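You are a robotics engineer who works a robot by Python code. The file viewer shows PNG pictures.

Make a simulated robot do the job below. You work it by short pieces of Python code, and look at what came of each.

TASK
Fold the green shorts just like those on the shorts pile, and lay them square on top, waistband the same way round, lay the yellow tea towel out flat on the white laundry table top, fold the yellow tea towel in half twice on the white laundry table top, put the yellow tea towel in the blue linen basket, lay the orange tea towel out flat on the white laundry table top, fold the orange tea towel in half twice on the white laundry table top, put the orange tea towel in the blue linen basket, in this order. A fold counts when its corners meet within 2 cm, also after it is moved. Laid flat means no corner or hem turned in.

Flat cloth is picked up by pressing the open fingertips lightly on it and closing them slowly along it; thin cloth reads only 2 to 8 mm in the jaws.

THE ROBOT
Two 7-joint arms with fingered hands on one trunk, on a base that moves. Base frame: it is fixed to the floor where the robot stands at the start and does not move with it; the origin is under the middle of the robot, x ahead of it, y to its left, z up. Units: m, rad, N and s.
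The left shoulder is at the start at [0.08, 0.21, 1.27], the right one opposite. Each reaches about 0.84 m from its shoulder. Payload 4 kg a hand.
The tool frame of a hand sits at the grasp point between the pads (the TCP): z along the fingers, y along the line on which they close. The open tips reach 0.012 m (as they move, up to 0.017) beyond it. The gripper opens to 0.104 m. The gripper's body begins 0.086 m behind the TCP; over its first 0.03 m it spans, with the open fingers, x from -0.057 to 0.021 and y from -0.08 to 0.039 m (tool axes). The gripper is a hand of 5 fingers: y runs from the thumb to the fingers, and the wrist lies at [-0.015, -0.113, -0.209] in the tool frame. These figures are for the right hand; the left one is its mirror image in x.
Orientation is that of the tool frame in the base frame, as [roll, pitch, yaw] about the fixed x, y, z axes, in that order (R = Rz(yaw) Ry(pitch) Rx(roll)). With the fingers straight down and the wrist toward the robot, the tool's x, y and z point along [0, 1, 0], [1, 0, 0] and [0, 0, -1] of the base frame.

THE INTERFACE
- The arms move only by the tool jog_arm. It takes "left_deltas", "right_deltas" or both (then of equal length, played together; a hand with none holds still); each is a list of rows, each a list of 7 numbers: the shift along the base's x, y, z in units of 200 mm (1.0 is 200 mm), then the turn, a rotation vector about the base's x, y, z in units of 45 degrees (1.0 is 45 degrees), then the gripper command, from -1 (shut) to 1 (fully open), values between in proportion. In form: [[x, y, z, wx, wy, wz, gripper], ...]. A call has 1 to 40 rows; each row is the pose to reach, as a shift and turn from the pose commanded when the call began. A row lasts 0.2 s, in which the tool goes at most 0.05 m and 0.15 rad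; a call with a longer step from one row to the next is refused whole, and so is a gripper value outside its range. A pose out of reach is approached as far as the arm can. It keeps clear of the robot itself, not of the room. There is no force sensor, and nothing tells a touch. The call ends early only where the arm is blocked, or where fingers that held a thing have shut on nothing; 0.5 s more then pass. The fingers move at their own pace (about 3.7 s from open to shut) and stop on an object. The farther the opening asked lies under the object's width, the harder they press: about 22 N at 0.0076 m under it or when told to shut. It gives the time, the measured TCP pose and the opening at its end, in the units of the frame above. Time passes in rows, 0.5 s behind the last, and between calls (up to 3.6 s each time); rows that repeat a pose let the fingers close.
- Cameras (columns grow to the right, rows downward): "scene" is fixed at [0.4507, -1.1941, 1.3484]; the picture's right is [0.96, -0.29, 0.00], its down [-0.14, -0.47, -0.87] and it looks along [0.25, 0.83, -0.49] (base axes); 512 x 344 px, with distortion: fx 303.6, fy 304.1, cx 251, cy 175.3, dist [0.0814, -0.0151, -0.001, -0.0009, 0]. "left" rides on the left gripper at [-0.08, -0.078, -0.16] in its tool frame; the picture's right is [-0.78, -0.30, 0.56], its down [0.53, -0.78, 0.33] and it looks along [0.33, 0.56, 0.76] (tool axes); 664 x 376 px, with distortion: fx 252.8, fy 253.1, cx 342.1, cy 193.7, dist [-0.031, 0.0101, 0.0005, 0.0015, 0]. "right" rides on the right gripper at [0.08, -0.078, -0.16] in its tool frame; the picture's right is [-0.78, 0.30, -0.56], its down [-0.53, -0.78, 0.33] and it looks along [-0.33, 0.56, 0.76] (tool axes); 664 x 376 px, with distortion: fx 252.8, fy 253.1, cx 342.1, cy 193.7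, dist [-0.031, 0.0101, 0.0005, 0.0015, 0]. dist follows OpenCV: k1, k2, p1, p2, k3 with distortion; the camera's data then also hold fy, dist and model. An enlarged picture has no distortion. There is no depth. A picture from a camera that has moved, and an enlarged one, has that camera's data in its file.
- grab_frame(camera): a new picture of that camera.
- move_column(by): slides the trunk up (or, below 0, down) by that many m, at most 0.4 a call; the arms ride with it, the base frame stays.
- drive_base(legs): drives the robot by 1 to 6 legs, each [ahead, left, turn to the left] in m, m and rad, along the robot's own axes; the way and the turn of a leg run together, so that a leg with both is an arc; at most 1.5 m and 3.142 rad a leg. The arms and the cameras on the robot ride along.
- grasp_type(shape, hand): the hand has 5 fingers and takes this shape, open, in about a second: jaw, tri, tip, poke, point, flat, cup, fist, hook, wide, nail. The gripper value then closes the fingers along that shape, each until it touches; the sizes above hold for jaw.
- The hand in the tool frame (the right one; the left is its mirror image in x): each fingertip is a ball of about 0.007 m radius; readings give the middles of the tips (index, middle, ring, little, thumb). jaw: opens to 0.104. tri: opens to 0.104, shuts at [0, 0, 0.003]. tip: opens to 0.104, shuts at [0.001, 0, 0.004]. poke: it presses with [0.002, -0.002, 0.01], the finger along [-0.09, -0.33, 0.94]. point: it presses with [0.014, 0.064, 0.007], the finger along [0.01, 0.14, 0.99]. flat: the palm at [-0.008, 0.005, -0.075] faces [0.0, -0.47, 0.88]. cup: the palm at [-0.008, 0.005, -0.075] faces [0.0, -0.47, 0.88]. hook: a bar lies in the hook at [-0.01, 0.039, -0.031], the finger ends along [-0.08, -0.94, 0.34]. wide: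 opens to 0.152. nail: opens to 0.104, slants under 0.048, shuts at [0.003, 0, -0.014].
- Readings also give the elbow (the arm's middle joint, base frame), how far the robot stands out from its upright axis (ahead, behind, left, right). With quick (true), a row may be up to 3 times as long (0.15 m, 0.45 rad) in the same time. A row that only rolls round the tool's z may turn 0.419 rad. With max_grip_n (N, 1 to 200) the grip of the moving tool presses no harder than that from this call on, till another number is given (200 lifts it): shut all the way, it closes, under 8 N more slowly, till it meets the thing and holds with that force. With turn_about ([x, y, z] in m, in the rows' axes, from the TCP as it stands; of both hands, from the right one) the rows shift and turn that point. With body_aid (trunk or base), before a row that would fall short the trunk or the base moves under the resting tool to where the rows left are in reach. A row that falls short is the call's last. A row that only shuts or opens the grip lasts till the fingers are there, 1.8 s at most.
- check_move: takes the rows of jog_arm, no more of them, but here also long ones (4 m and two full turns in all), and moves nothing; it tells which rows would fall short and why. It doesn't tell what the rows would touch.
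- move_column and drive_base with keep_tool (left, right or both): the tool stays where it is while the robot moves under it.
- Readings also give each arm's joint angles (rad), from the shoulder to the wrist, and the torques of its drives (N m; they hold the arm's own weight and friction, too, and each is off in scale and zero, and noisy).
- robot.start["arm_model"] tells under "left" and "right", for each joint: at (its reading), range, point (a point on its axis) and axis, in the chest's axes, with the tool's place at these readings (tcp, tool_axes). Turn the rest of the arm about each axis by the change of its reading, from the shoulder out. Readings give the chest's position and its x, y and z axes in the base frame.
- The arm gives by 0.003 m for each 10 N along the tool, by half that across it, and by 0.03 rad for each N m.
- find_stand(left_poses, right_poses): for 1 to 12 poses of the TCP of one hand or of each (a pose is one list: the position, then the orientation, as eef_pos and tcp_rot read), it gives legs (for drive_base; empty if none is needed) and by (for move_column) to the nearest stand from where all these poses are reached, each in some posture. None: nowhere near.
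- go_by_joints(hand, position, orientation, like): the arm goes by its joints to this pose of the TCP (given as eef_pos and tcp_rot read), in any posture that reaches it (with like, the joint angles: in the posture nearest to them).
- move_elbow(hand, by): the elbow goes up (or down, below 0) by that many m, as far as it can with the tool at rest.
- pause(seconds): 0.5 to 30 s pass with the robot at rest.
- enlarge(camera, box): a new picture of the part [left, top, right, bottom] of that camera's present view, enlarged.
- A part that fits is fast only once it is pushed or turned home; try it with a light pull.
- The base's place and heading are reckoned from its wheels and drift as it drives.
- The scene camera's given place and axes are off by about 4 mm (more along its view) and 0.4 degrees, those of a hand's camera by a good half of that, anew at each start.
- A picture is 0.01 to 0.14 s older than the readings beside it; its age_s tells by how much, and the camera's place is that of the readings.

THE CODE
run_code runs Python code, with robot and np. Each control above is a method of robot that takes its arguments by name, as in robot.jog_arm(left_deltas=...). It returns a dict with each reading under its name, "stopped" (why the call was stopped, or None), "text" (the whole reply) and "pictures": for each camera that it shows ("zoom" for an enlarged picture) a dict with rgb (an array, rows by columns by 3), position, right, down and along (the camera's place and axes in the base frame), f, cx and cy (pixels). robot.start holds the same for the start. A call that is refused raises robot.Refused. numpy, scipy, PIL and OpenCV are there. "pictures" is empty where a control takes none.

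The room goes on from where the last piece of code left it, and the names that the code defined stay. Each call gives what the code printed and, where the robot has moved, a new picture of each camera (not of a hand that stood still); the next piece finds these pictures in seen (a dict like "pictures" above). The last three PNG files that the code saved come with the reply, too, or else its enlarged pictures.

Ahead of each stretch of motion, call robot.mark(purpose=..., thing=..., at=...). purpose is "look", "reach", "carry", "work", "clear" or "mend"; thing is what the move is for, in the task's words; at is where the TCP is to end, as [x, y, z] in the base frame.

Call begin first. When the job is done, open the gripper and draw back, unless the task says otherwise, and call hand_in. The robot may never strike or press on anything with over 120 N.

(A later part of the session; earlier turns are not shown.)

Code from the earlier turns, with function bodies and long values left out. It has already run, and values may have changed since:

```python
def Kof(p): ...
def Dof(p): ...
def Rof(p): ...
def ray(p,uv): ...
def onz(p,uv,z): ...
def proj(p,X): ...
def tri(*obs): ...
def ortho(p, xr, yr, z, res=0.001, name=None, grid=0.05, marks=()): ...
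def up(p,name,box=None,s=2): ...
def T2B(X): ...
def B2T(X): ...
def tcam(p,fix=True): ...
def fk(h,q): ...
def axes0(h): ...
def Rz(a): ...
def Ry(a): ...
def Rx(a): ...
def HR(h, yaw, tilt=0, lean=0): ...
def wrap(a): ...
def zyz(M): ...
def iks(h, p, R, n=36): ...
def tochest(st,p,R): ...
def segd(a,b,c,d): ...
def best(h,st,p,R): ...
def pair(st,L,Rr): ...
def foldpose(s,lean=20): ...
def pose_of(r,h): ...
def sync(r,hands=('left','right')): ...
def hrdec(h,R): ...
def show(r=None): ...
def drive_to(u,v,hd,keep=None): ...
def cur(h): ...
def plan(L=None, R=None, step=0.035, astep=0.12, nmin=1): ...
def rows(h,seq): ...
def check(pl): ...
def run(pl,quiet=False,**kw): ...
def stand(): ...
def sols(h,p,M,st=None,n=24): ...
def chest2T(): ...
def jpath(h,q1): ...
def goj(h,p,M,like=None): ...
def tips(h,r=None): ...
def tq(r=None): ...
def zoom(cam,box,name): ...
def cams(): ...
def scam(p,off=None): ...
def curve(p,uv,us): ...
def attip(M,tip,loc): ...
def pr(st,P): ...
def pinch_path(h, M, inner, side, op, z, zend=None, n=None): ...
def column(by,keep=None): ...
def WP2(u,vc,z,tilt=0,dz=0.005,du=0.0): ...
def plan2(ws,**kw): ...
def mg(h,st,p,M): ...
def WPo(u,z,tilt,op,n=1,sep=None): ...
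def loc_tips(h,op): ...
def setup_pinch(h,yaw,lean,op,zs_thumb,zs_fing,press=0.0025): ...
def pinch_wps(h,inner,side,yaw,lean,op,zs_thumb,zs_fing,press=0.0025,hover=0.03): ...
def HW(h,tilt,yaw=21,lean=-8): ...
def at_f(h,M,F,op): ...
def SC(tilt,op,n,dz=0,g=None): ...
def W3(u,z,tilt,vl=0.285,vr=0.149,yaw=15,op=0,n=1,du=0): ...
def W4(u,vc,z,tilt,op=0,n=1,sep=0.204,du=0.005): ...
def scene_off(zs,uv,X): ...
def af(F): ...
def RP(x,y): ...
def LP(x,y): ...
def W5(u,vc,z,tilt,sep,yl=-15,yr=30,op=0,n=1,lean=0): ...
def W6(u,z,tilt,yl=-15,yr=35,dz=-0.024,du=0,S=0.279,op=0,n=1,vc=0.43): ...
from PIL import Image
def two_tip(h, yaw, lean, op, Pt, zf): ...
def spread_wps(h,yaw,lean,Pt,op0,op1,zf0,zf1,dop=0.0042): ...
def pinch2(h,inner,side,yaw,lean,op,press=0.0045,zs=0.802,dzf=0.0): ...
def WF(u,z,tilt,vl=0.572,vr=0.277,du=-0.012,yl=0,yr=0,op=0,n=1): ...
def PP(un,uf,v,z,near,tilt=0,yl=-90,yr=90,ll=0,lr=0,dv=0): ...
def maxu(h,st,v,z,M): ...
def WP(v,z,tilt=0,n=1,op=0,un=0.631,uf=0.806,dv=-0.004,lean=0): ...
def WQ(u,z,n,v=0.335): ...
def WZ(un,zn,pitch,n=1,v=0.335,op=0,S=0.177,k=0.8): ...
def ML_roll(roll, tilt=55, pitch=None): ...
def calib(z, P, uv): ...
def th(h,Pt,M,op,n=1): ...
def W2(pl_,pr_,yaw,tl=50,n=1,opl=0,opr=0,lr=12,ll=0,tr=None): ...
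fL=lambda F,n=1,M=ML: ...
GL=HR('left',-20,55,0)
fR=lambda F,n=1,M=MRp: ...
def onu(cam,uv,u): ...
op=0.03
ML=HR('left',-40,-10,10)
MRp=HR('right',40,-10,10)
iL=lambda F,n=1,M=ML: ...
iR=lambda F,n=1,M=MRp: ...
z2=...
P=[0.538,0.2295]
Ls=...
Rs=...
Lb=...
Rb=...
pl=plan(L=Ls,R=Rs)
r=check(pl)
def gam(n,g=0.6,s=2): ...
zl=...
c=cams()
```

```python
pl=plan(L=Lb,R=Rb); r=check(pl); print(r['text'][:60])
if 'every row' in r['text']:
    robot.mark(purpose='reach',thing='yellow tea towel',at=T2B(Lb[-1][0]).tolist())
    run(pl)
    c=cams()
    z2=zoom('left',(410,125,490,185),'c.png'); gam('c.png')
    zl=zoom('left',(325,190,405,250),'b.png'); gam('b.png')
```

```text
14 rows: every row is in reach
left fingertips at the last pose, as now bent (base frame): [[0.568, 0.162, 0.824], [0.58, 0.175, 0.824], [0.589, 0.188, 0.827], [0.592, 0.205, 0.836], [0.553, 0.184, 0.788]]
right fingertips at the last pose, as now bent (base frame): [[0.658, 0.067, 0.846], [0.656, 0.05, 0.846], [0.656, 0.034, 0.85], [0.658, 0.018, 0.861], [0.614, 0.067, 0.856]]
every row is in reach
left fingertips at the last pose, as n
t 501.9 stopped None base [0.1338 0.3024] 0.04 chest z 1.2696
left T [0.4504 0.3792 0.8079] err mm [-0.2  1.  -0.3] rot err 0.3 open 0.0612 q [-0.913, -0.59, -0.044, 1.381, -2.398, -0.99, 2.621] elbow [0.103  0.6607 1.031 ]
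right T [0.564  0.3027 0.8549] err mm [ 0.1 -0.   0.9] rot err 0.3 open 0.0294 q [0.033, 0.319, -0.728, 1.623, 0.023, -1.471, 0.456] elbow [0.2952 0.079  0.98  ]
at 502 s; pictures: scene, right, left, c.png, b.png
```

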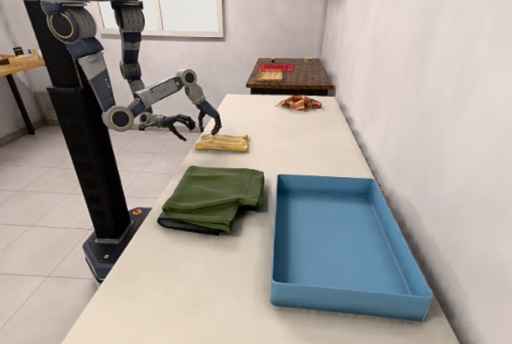

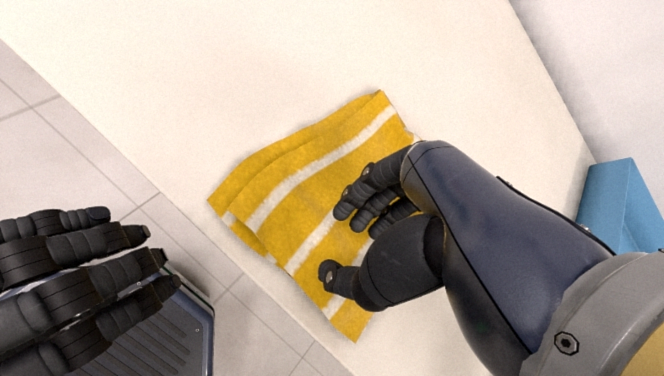

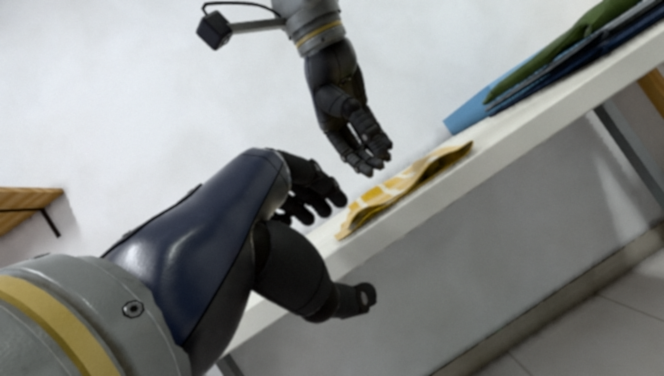

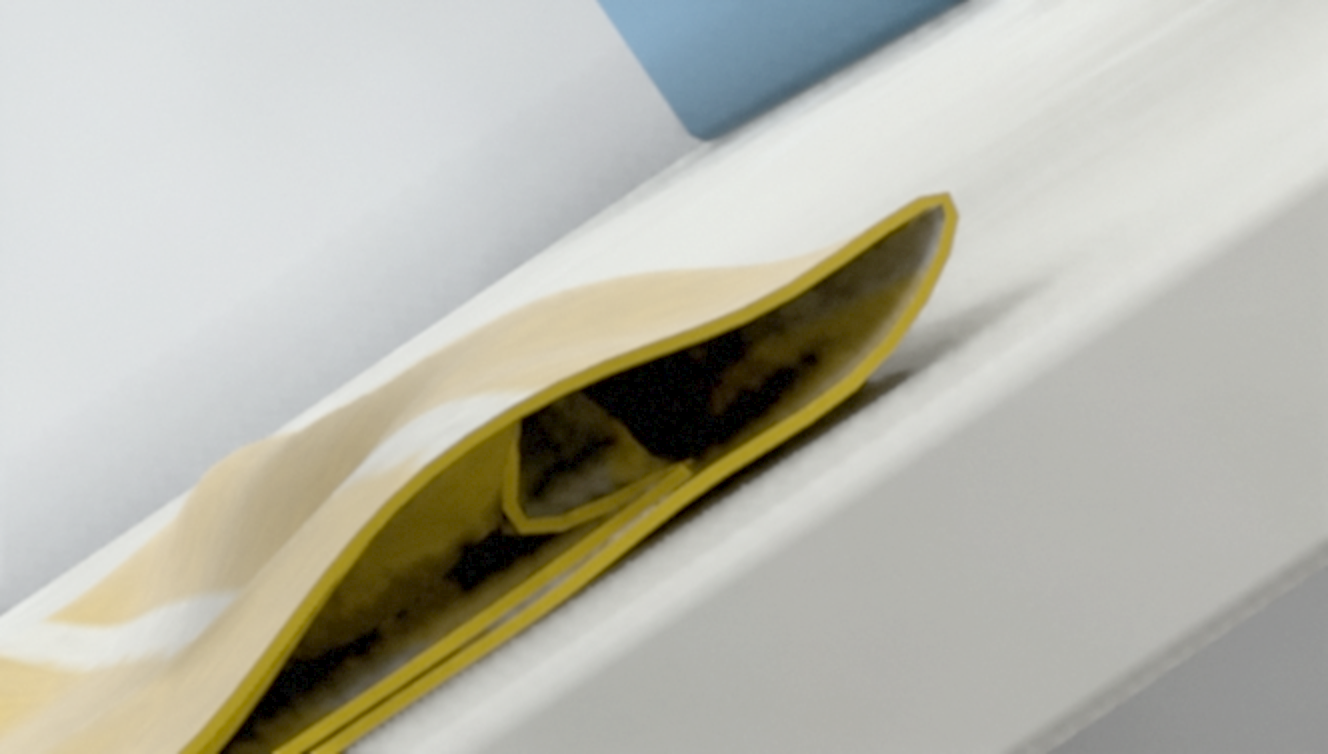

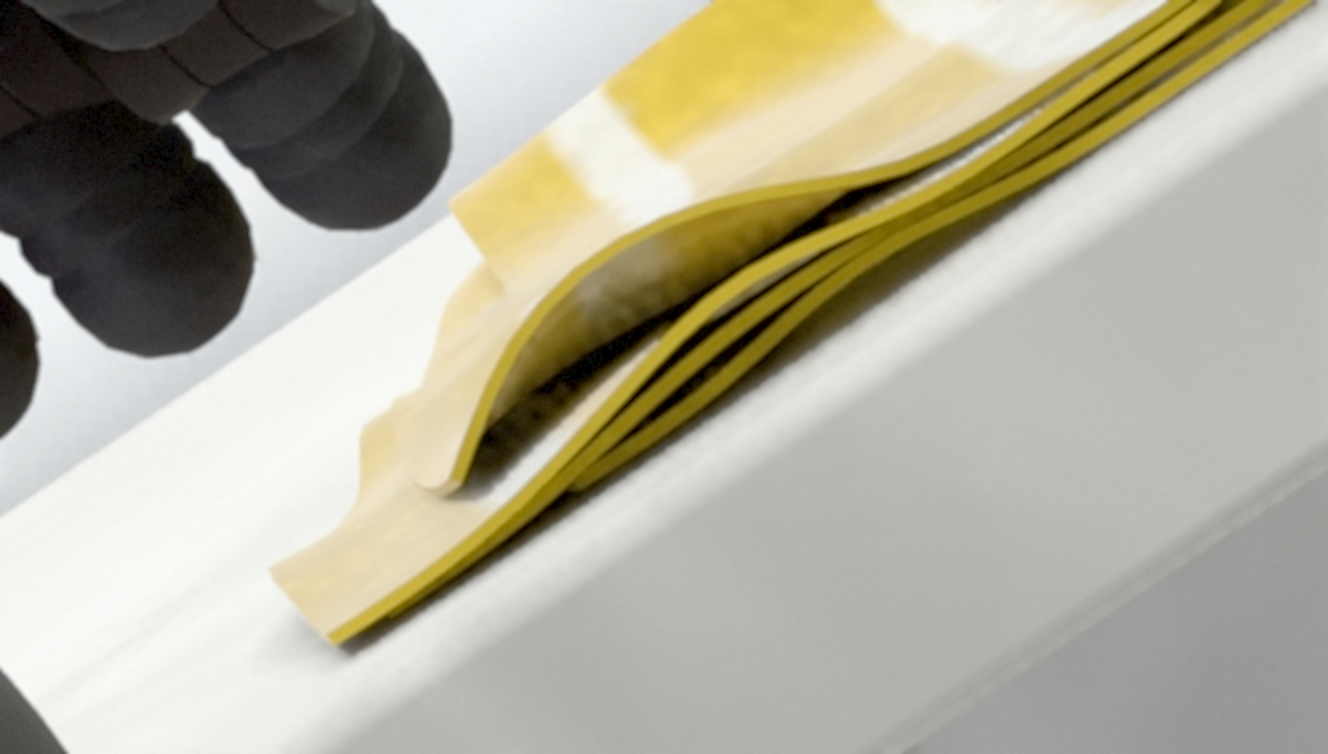

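```python
MRp=HR('right',15,-12,0); op=0.03
fR=lambda F,n=1,M=MRp:(at_f('right',M,F,op),M,op,n)
Rs=[fR([0.585,0.296,0.822],2),fR([0.585,0.296,0.8080],3),fR([0.530,0.296,0.8080],8),fR([0.530,0.296,0.835],2),([0.48,0.24,0.865],HR('right',10,10,0),0.04,3)]
pL,MLc,gL=cur('left')
Ls=[(pL,MLc,gL),(pL,MLc,gL),th('left',[0.415,0.385,0.74],HR('left',-15,65,0),0.062),th('left',[0.415,0.385,0.74],HR('left',-15,65,0),0.062),th('left',[0.415,0.385,0.74],HR('left',-15,65,0),0.062)]
pl=plan(L=Ls,R=Rs); r=check(pl); print(r['text'][:260])
if 'every row' in r['text']:
    robot.mark(purpose='work',thing='yellow tea towel',at=T2B(Rs[2][0]).tolist())
    run(pl)
    c=cams(); print(c['left']['position'])
    zl=zoom('left',(320,110,480,240),'b.png'); gam('b.png')
```

```text
19 rows: every row is in reach
left fingertips at the last pose, as now bent (base frame): [[0.553, 0.172, 0.809], [0.564, 0.186, 0.809], [0.571, 0.201, 0.811], [0.572, 0.219, 0.818], [0.53, 0.197, 0.74]]
right fingertips at the last pose, as now bent (base frame): [[0.558, 0.039, 0.866], [0.555, 0.023, 0.866], [0.552, 0.007, 0.87], [0.548, -0.009, 0.882], [0.514, 0.043, 0.859]]
every row is in reach
left fingertips at the last pose, as now bent (base frame): [[0.553, 0.172, 0.809], [0.564, 0.186, 0.809], [0.571, 0.201, 0.811], [0.572, 0.219, 0.818], [0.53, 0.197, 0.74]]
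right fingertips at the last pose, as now bent (base frame): [[0
t 506.4 stopped None base [0.1338 0.3024] 0.04 chest z 1.2701
left T [0.4284 0.3826 0.7767] err mm [0.2 1.1 0.6] rot err 0.2 open 0.0612 q [-0.935, -0.41, -0.183, 0.983, -2.339, -1.428, 2.669] elbow [0.1352 0.6275 1.003 ]
right T [0.4801 0.2398 0.866 ] err mm [ 0.1 -0.2  1. ] rot err 0.2 open 0.0391 q [0.101, -0.506, -0.52, 2.08, -0.415, -0.826, 0.237] elbow [0.0547 0.1006 1.016 ]
[0.2359 0.351  0.7737]
at 506 s; pictures: scene, right, left, b.png
```

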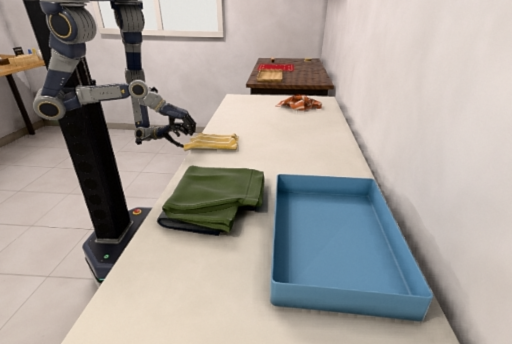

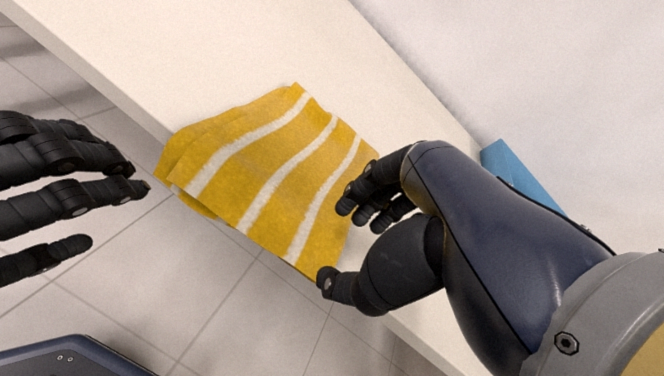

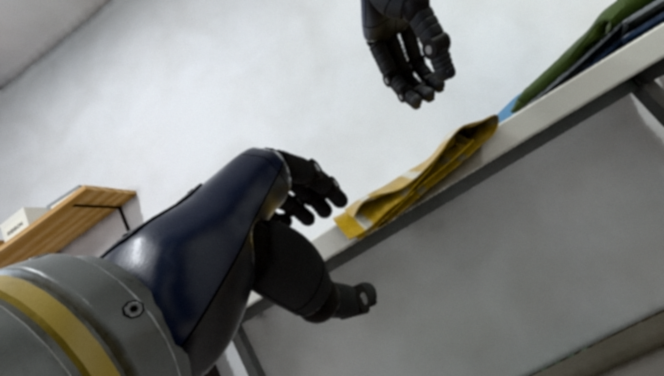

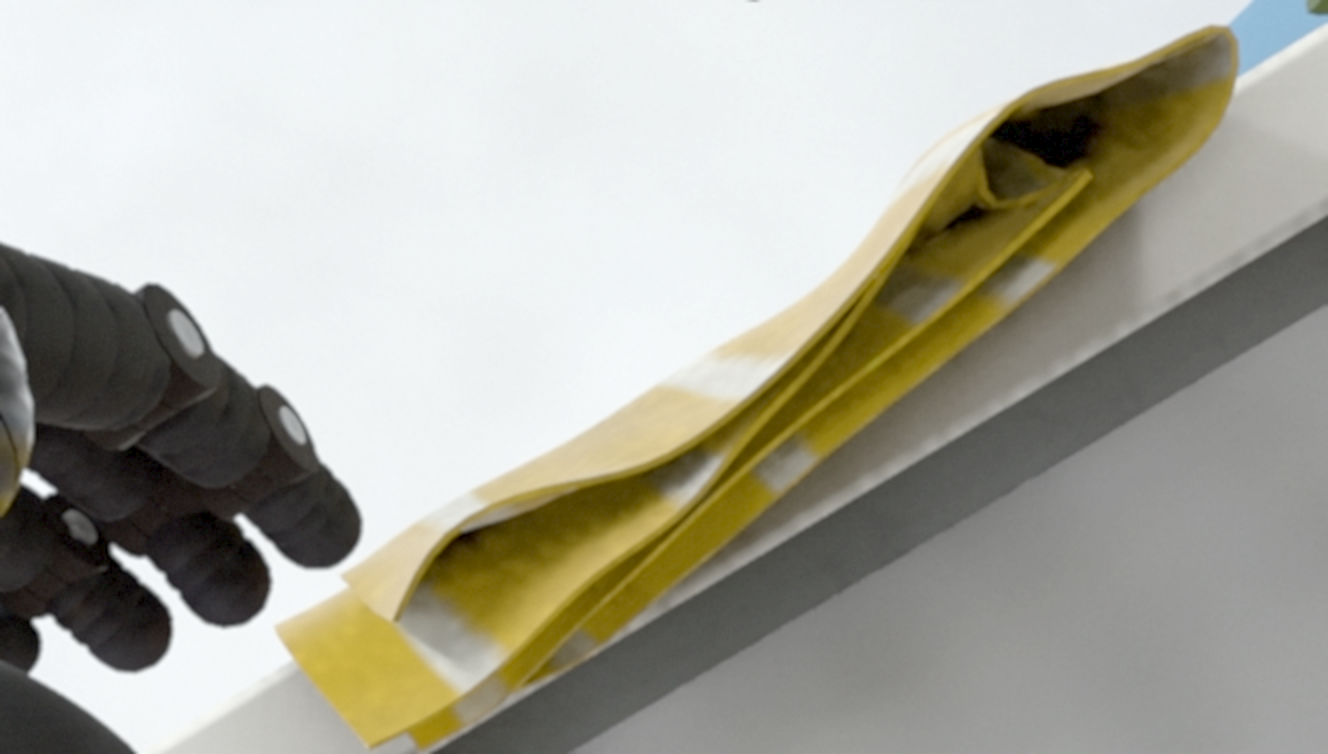

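```python
zr=zoom('right',(130,110,250,230),'a.png')
zc=zoom('scene',(176,128,211,156),'c.png')
for k_,q in(('A',(370,748)),('D',(420,748)),('C',(525,685)),('B',(397,622)),('Aedge',(277,630)),('Bedge',(343,575)),('apex',(1232,35)),('crease',(1090,175))): print(k_,onu(zl,(q[0]/2,q[1]/2),0.475),onu(zl,(q[0]/2,q[1]/2),0.49))
print([onz(c['right'],q,0.802) for q in((60,58),(140,132),(420,362))])
```

```text
A [0.475  0.3879 0.7766] [0.49   0.3902 0.7768]
D [0.475  0.3808 0.7725] [0.49   0.3827 0.7724]
C [0.475  0.3609 0.7725] [0.49   0.3615 0.7724]
B [0.475  0.3734 0.7919] [0.49   0.3749 0.793 ]
Aedge [0.475  0.3914 0.8012] [0.49   0.3939 0.8029]
Bedge [0.475  0.3772 0.8032] [0.49   0.3788 0.8051]
apex [0.475  0.2132 0.8024] [0.49   0.2045 0.8042]
crease [0.475  0.243  0.7952] [0.49   0.2362 0.7966]
[array([0.4933, 0.4903, 0.802 ]), array([0.4861, 0.4122, 0.802 ]), array([0.4763, 0.0672, 0.802 ])]
at 506 s; pictures: a.png, c.png
```

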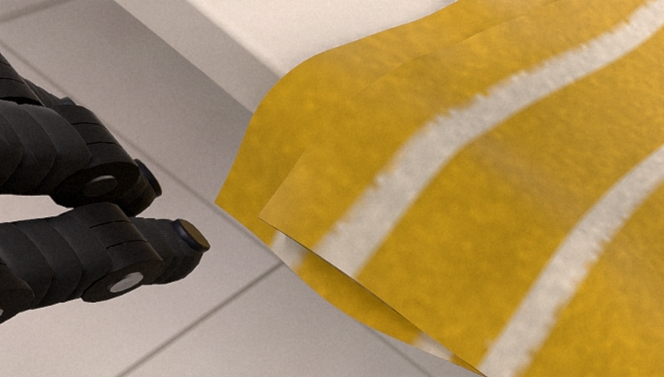

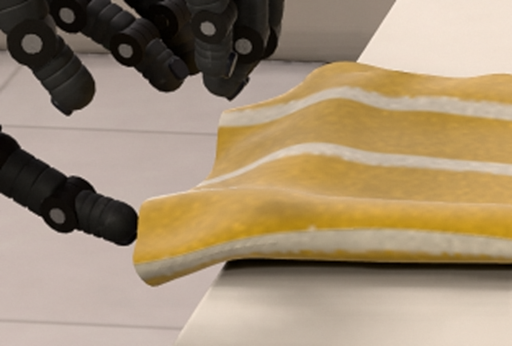

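```python
print('A',tri((zl,(185,374)),(zr,(216,203))),'B',tri((zl,(198.5,311)),(zr,(259,217))))
print('edge top',onz(zr,(215,0),0.802),onz(zr,(283,72),0.802),'edge bottom',onz(zr,(100,0),0.777),onz(zr,(250,108),0.777))
```

```text
A (array([0.4766, 0.3878, 0.7765]), [0.0004, 0.0004]) B (array([0.4733, 0.3731, 0.7917]), [0.0002, 0.0002])
edge top [0.5111 0.4248 0.802 ] [0.5067 0.3988 0.802 ] edge bottom [0.5039 0.452  0.777 ] [0.5065 0.4055 0.777 ]
at 506 s; pictures: none, as the robot has not moved
```

```python
M60=HR('left',0,60,0); v0=0.3778
Ls=[th('left',[0.44,v0,0.752],M60,0.068,3),th('left',[0.488,v0,0.757],M60,0.068,4),th('left',[0.488,v0,0.792],M60,0.032,7),th('left',[0.488,v0,0.802],M60,0.018,3),th('left',[0.488,v0,0.806],M60,0,1),th('left',[0.488,v0,0.806],M60,0,5)]
pl=plan(L=Ls); r=check(pl); print(r['text'][:260])
if 'every row' in r['text']:
    robot.mark(purpose='mend',thing='yellow tea towel',at=T2B(Ls[-1][0]).tolist())
    run(pl,max_grip_n=8)
    p=cur('left')[0]
    pl=plan(L=[(p+[0.003,-0.004,0.03],M60,0,3),(p+[0.003,-0.026,0.03],M60,0,5)])
    run(pl)
    c=cams()
    zl=zoom('left',(320,130,520,300),'b.png'); gam('b.png'); zr=zoom('right',(120,60,380,300),'a.png')
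```

```text
23 rows: every row is in reach
left fingertips at the last pose, as now bent (base frame): [[0.615, 0.148, 0.845], [0.621, 0.164, 0.845], [0.625, 0.181, 0.847], [0.621, 0.197, 0.855], [0.581, 0.169, 0.779]]
every row is in reach
left fingertips at the last pose, as now bent (base frame): [[0.615, 0.148, 0.845], [0.621, 0.164, 0.845], [0.625, 0.181, 0.847], [0.621, 0.197, 0.855], [0.581, 0.169, 0.779]]
t 511.4 stopped None base [0.1338 0.3024] 0.04 chest z 1.27
left T [0.4888 0.378  0.814 ] err mm [-0.4  0.2  0.1] rot err 0.3 open 0.0 q [-0.771, -0.363, -0.234, 1.232, -2.117, -1.262, 2.358] elbow [0.1282 0.6051 0.9969]
right T [0.4797 0.2399 0.8657] err mm [-0.3 -0.1  0.7] rot err 0.2 open 0.0393 q [0.101, -0.508, -0.52, 2.079, -0.417, -0.824, 0.239] elbow [0.0547 0.1006 1.016 ]
t 513.3 stopped None base [0.1338 0.3024] 0.04 chest z 1.27
left T [0.4918 0.3521 0.8437] err mm [-0.4  0.3 -0.2] rot err 0.3 open 0.0 q [-0.756, -0.349, -0.297, 1.337, -2.061, -1.244, 2.224] elbow [0.1306 0.6018 0.995 ]
right T [0.4797 0.2398 0.8656] err mm [-0.3 -0.2  0.6] rot err 0.2 open 0.0393 q [0.101, -0.508, -0.52, 2.079, -0.417, -0.824, 0.239] elbow [0.0547 0.1006 1.016 ]
at 513 s; pictures: scene, left, b.png, a.png
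```

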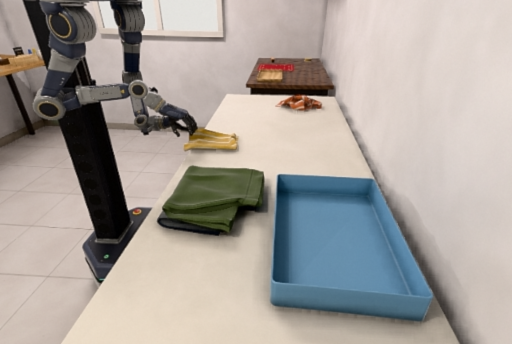

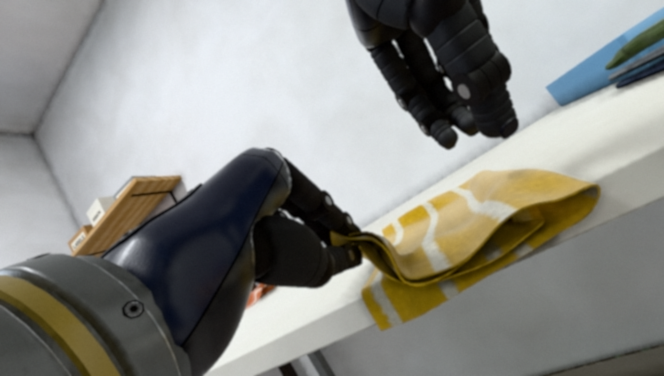

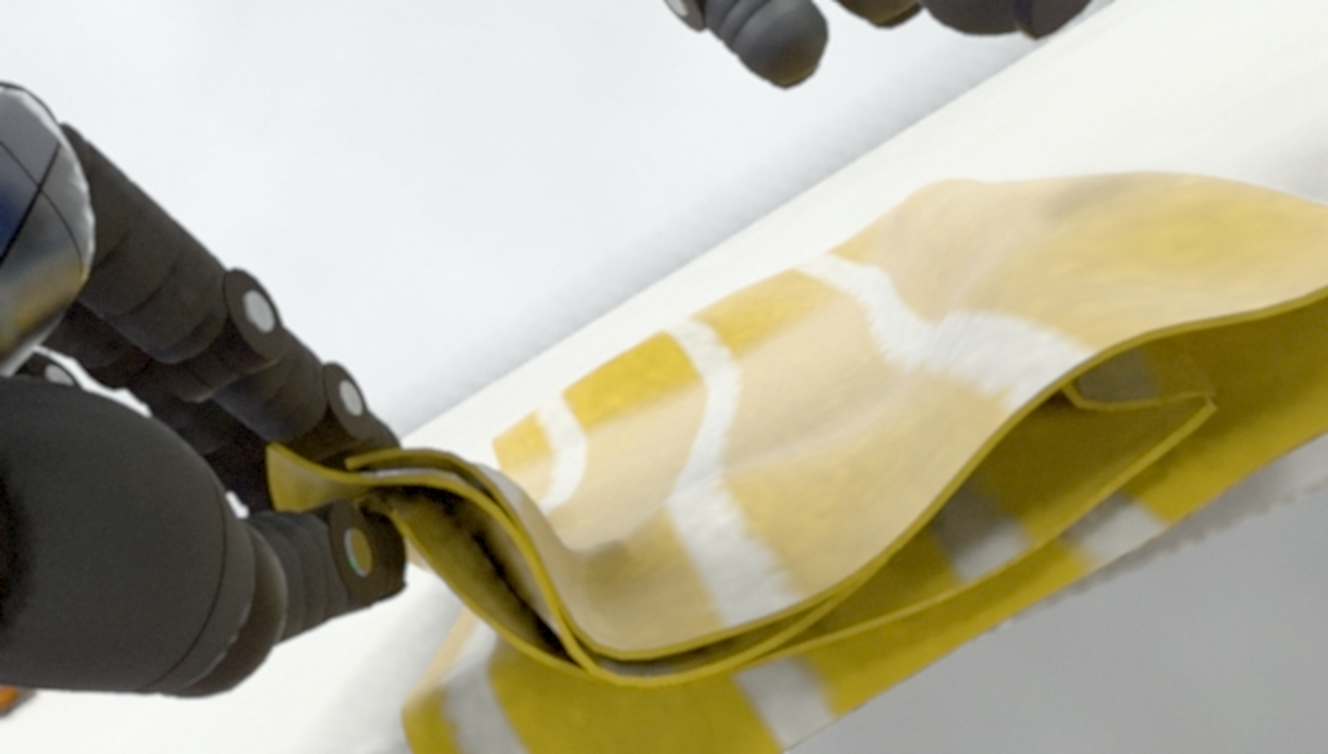

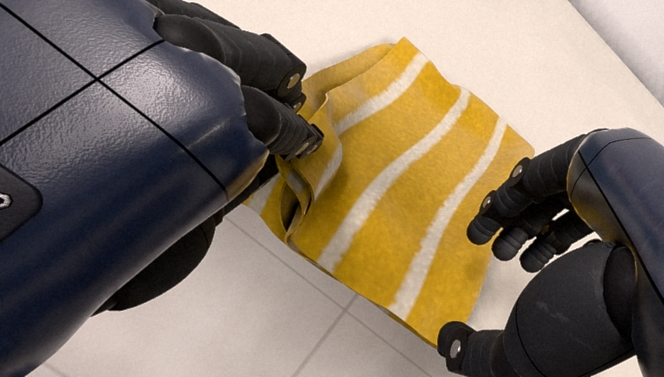

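```python
for k_,q in(('crease',(1210,402)),('pleat',(1068,392)),('top1',(1000,440)),('top2',(930,520)),('bot1',(1060,535)),('bot2',(960,590)),('Chem',(1130,545))): print(k_,onu(zl,(q[0]/2,q[1]/2),0.472),onu(zl,(q[0]/2,q[1]/2),0.482))
print('C',onu(c['left'],(382,331),0.486),'apex',onu(c['left'],(599,190),0.475))
print(tri((c['left'],(599,190)),(zr,(433,352))))
print(tri((zl,(1050/2,385/2)),(zr,(395,310))),tri((zl,(755/2,622/2)),(zr,(326,268))))
```

```text
crease [0.472  0.2415 0.7999] [0.482  0.2395 0.7963]
pleat [0.472  0.2533 0.8083] [0.482  0.2521 0.8053]
top1 [0.472  0.2628 0.8068] [0.482  0.2622 0.8037]
top2 [0.472  0.2751 0.8018] [0.482  0.2753 0.7983]
bot1 [0.472  0.2634 0.7932] [0.482  0.2629 0.7892]
bot2 [0.472  0.277  0.7922] [0.482  0.2773 0.7882]
Chem [0.472  0.2576 0.7886] [0.482  0.2566 0.7844]
C [0.486  0.3647 0.7745] apex [0.475  0.2126 0.8003]
(array([0.4722, 0.2149, 0.8011]), [0.0012, 0.0012])
(array([0.4742, 0.2531, 0.8096]), [0.0011, 0.0011]) (array([0.4735, 0.2991, 0.7998]), [0.0026, 0.0026])
at 513 s; pictures: none, as the robot has not moved
```

```python
pL,_,_=cur('left'); ML2=HR('left',-22,60,0); pL2=pL+np.array([0,0,-0.008])
GR2=HR('right',25,60,0)
Ls=[(pL2,ML2,0,4),(pL2,ML2,0),(pL2,ML2,0),(pL2,ML2,0)]
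Rs=[([0.465,0.21,0.86],HR('right',8,20,0),0.05),([0.45,0.20,0.845],HR('right',8,42,0),0.05),th('right',[0.44,0.235,0.797],GR2,0.05,3),th('right',[0.457,0.255,0.798],GR2,0.05,2)]
pl=plan(L=Ls,R=Rs); r=check(pl); print(r['text'][:260])
if 'every row' in r['text']:
    robot.mark(purpose='mend',thing='yellow tea towel',at=T2B(Rs[-1][0]).tolist())
    run(pl); print(tips('right'))
    c=cams()
    zl=zoom('left',(340,130,540,300),'b.png'); gam('b.png'); zr=zoom('right',(200,200,400,360),'a.png'); gam('a.png')
```

```text
14 rows: every row is in reach
left fingertips at the last pose, as now bent (base frame): [[0.59, 0.128, 0.838], [0.599, 0.141, 0.836], [0.609, 0.157, 0.836], [0.612, 0.175, 0.843], [0.588, 0.138, 0.825]]
right fingertips at the last pose, as now bent (base frame): [[0.55, 0.068, 0.85], [0.551, 0.051, 0.85], [0.549, 0.035, 0.853], [0.54, 0.019, 0.86], [0.522, 0.061, 0.802]]
every row is in reach
left fingertips at the last pose, as now bent (base frame): [[0.59, 0.128, 0.838], [0.599, 0.141, 0.836], [0.609, 0.157, 0.836], [0.612, 0.175, 0.843], [0.588, 0.138, 0.825]]
right fingertips at the last pose, as now bent (base frame): [[
t 516.8 stopped None base [0.1338 0.3024] 0.04 chest z 1.2699
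left T [0.492  0.3525 0.8363] err mm [-0.3  0.7  0.4] rot err 0.4 open 0.0 q [-1.025, -0.496, 0.075, 1.381, -2.412, -0.958, 2.625] elbow [0.1297 0.6512 1.016 ]
right T [0.4687 0.2606 0.8282] err mm [-0.7 -0.2  0.6] rot err 0.3 open 0.0492 q [0.124, -0.588, -0.204, 1.368, -0.504, 0.93, 0.25] elbow [0.0335 0.1124 1.031 ]
[[0.4833 0.2743 0.8539]
 [0.4916 0.2585 0.8539]
 [0.495  0.2425 0.8558]
 [0.494  0.2247 0.8637]
 [0.4552 0.2547 0.7984]]
at 517 s; pictures: scene, right, left, b.png, a.png
```

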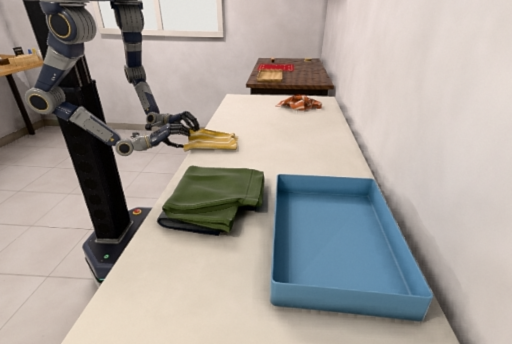

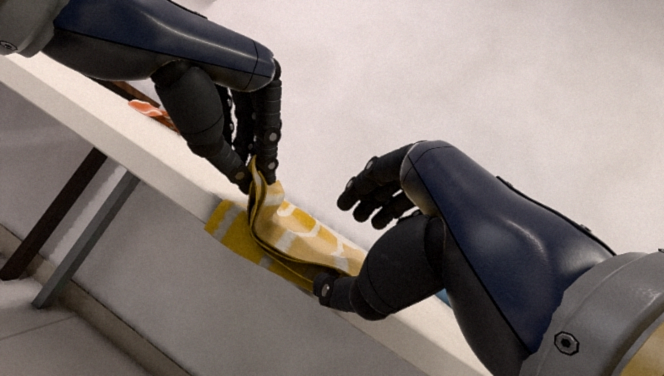

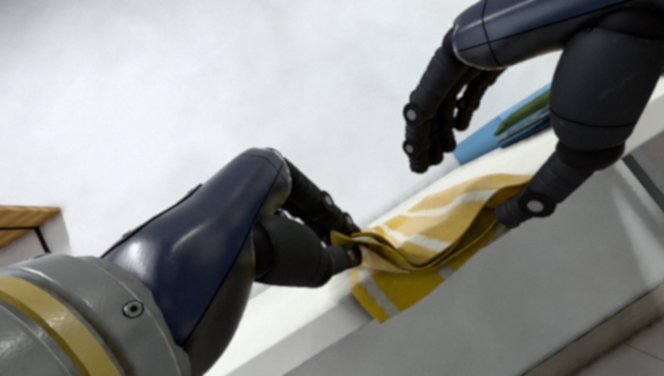

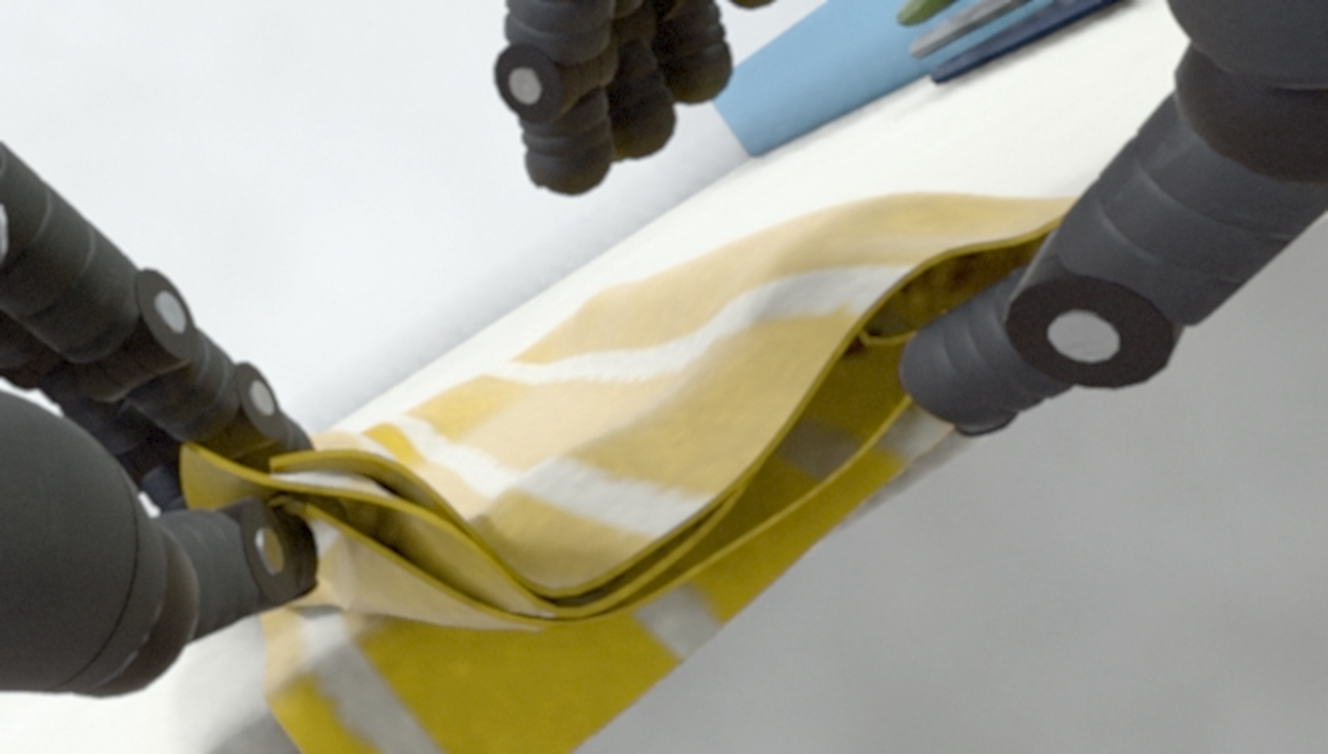

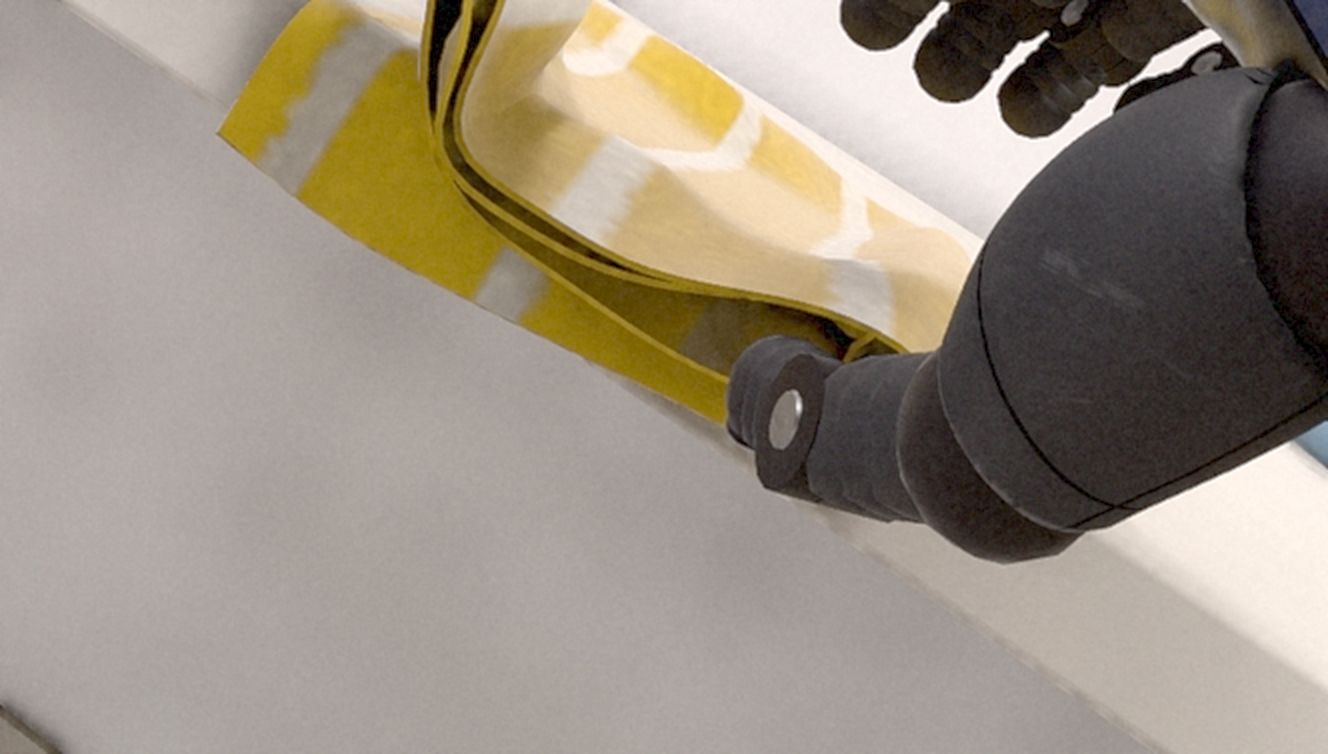

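```python
h2=lambda q:(q[0]/2,q[1]/2)
print('pleat',tri((zl,h2((862,335))),(zr,h2((868,338)))))
print('D hem stripe',tri((zl,h2((825,478))),(zr,h2((700,363)))))
print('B hem stripe',tri((zl,h2((895,290))),(zr,h2((862,323)))))
print('C',tri((c['left'],(381,324)),(zr,h2((217,134)))))
print([onu(zl,h2(q),0.474) for q in((810,390),(860,450),(780,440))])
```

```text
pleat (array([0.5031, 0.2431, 0.8019]), [0.0029, 0.0029])
D hem stripe (array([0.4956, 0.267 , 0.7847]), [0.0008, 0.0008])
B hem stripe (array([0.4783, 0.2467, 0.8091]), [0.0012, 0.0012])
C (array([0.4853, 0.3631, 0.7742]), [0.0001, 0.0001])
[array([0.474 , 0.2694, 0.8031]), array([0.474 , 0.2683, 0.7914]), array([0.474 , 0.2778, 0.7992])]
at 517 s; pictures: none, as the robot has not moved
```

```python
Rs=[th('right',[0.470,0.2645,0.7985],GR2,0.05,3),th('right',[0.479,0.267,0.801],GR2,0.05,2),th('right',[0.488,0.267,0.807],GR2,0.05,2)]
pl=plan(R=Rs); robot.mark(purpose='mend',thing='yellow tea towel',at=T2B(Rs[-1][0]).tolist())
run(pl)
zl=zoom('left',(340,130,540,300),'c.png'); gam('c.png')
```

```text
t 518.6 stopped None base [0.1338 0.3024] 0.04 chest z 1.2699
left T [0.4921 0.3526 0.8362] err mm [-0.1  0.8  0.3] rot err 0.4 open 0.0 q [-1.025, -0.496, 0.075, 1.381, -2.412, -0.958, 2.625] elbow [0.1297 0.6512 1.016 ]
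right T [0.5004 0.2733 0.8379] err mm [-0.   0.5  1.3] rot err 0.3 open 0.0492 q [0.145, -0.522, -0.267, 1.386, -0.492, 0.833, 0.253] elbow [0.0506 0.113  1.02  ]
at 519 s; pictures: scene, right, c.png
```

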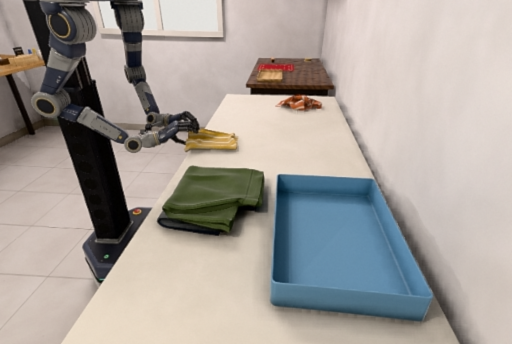

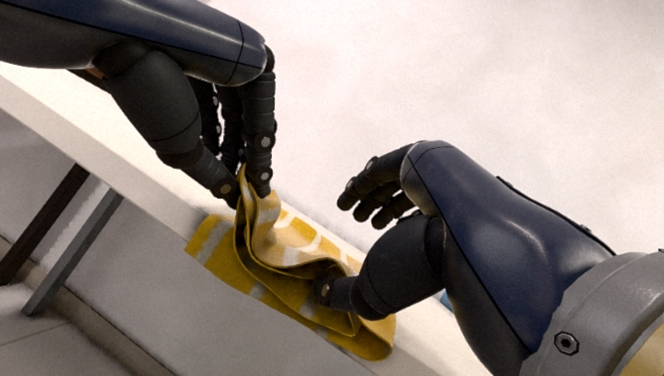

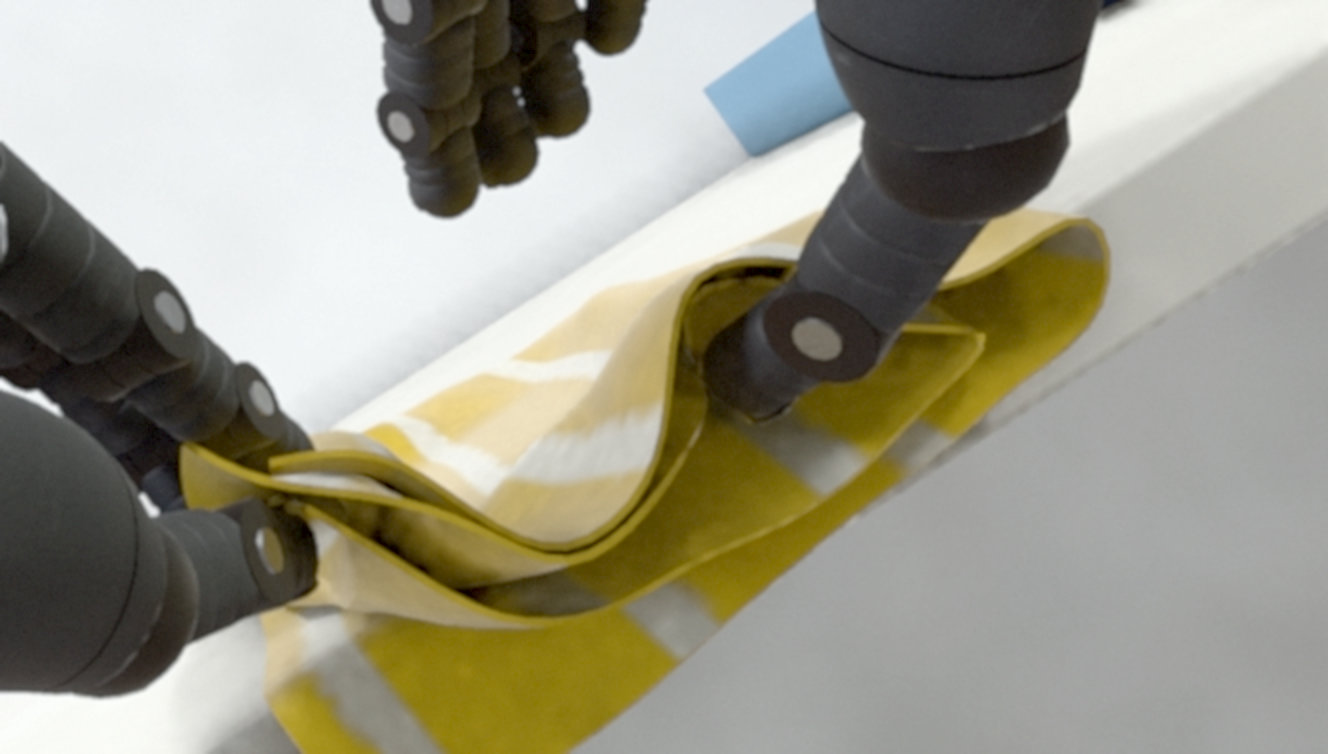

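```python
Rs=[th('right',[0.487,0.250,0.806],GR2,0.05,4),th('right',[0.487,0.232,0.806],GR2,0.05,4)]
pl=plan(R=Rs); run(pl)
zl=zoom('left',(340,130,560,330),'c.png'); gam('c.png'); zr=zoom('right',(140,130,420,376),'a.png'); gam('a.png')
```

```text
t 520.6 stopped None base [0.1338 0.3024] 0.04 chest z 1.2696
left T [0.492  0.3525 0.8362] err mm [-0.2  0.7  0.3] rot err 0.4 open 0.0 q [-1.025, -0.497, 0.075, 1.382, -2.412, -0.956, 2.625] elbow [0.1297 0.6512 1.016 ]
right T [0.499  0.2378 0.8371] err mm [-0.5  0.   1.5] rot err 0.3 open 0.0492 q [0.087, -0.532, -0.124, 1.401, -0.555, 0.881, 0.365] elbow [0.0466 0.107  1.021 ]
at 521 s; pictures: scene, right, c.png, a.png
```

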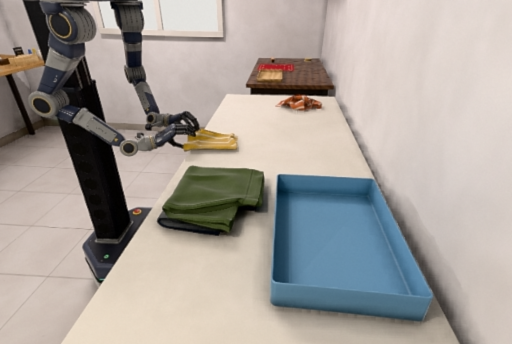

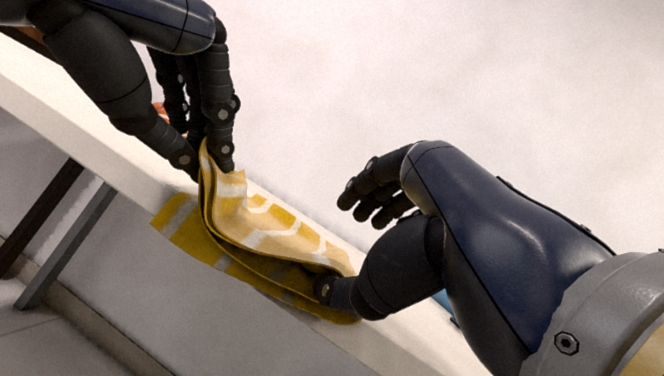

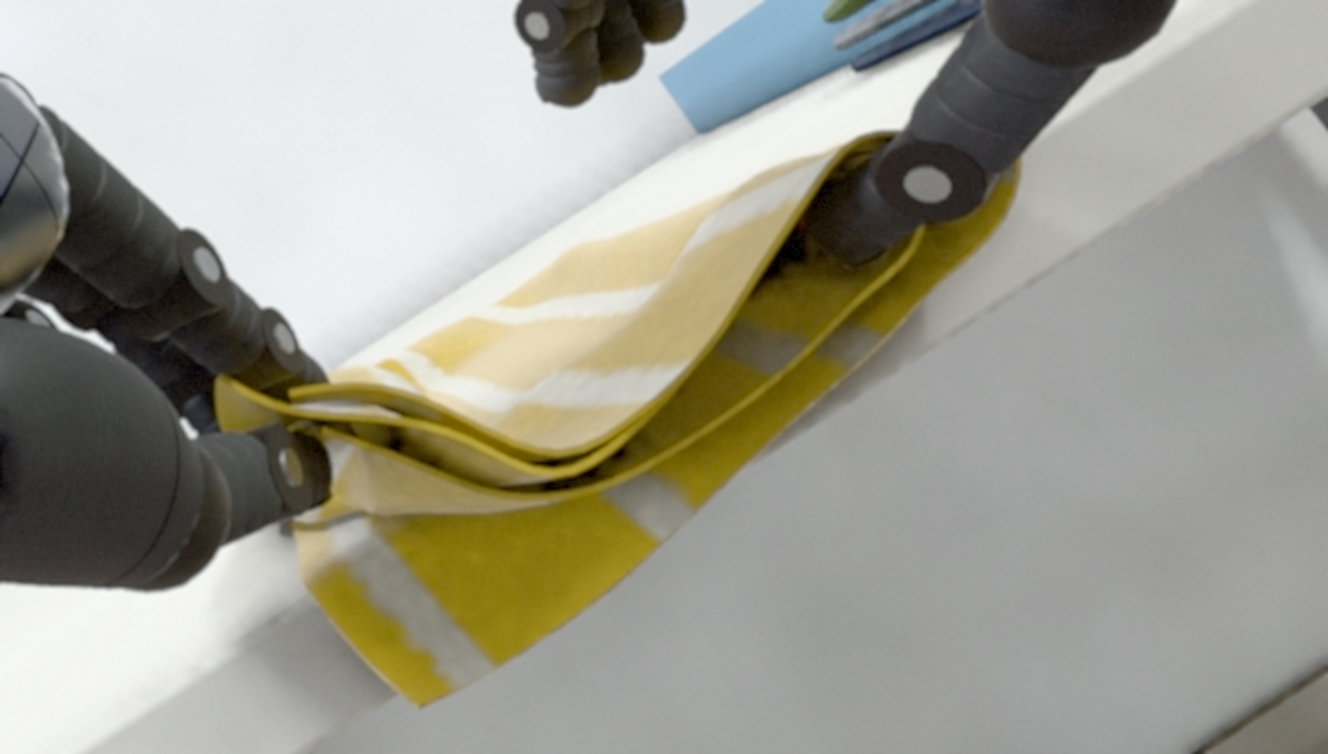

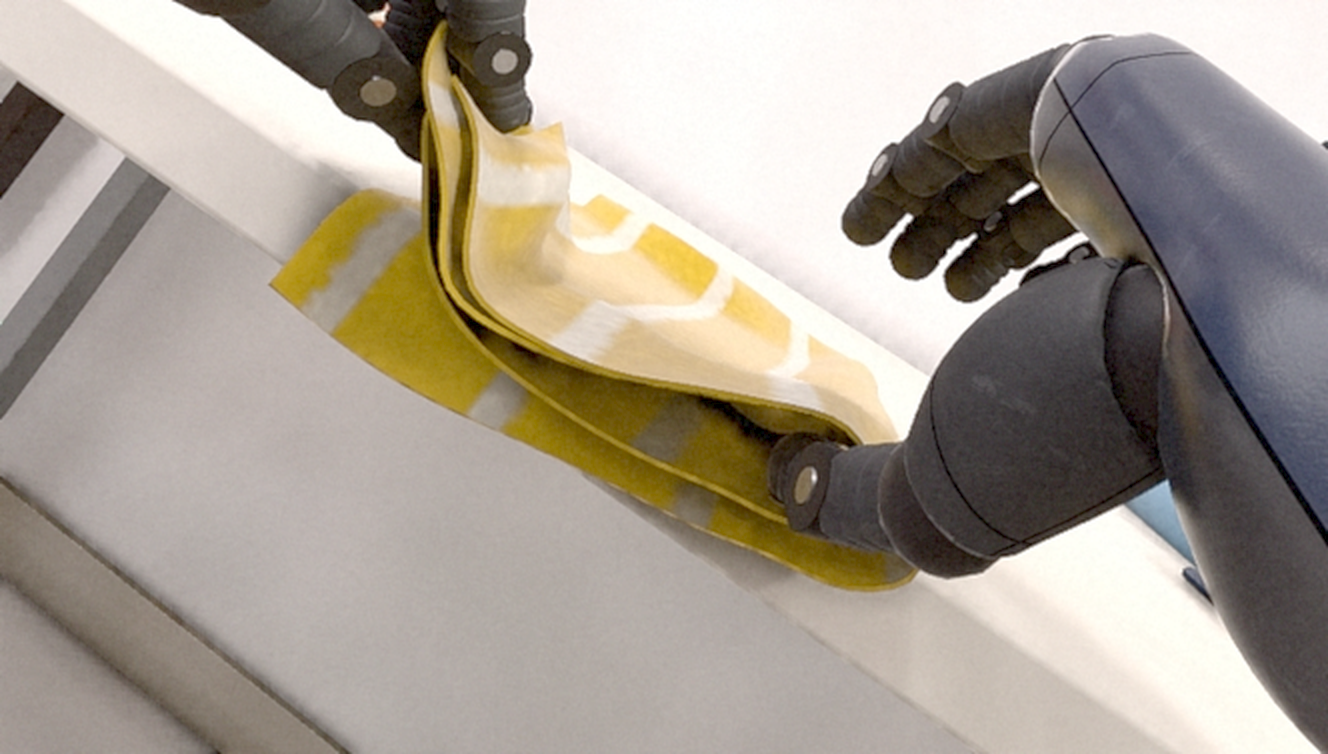

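```python
ML3=HR('left',-8,60,0)
Ls=[([0.490,0.354,0.824],HR('left',-15,60,0),0,3),([0.489,0.355,0.815],ML3,0,3)]
Rs=[th('right',[0.487,0.224,0.806],GR2,0.05),th('right',[0.487,0.216,0.806],GR2,0.05)]
pl=plan(L=Ls,R=Rs); r=check(pl); print(r['text'][:60]); run(pl)
zl=zoom('left',(310,110,560,320),'c.png'); gam('c.png'); zr=zoom('right',(120,110,420,356),'a.png'); gam('a.png')
```

```text
6 rows: every row is in reach
left fingertips at the last pose, as now bent (base frame): [[0.59, 0.133, 0.817], [0.596, 0.147, 0.815], [0.602, 0.165, 0.815], [0.601, 0.183, 0.822], [0.586, 0.142, 0.804]]
right fingertips at the last pose, as now bent (base frame): [[0.565, 0.021, 0.862], [0.566, 0.004, 0.862], [0.563, -0.012, 0.864], [0.555, -0.029, 0.873], [0.532, 0.013, 0.806]]
every row is in reach
left fingertips at the last pose, as n
t 522.2 stopped None base [0.1338 0.3024] 0.04 chest z 1.2696
left T [0.4883 0.3558 0.8148] err mm [-0.7  0.8 -0.2] rot err 0.3 open 0.0 q [-0.841, -0.377, -0.166, 1.244, -2.211, -1.171, 2.424] elbow [0.1314 0.613  0.998 ]
right T [0.4987 0.2216 0.8362] err mm [-0.8 -0.2  0.6] rot err 0.3 open 0.0492 q [0.054, -0.531, -0.058, 1.403, -0.572, 0.902, 0.408] elbow [0.0463 0.1025 1.021 ]
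at 522 s; pictures: scene, right, left, c.png, a.png
```

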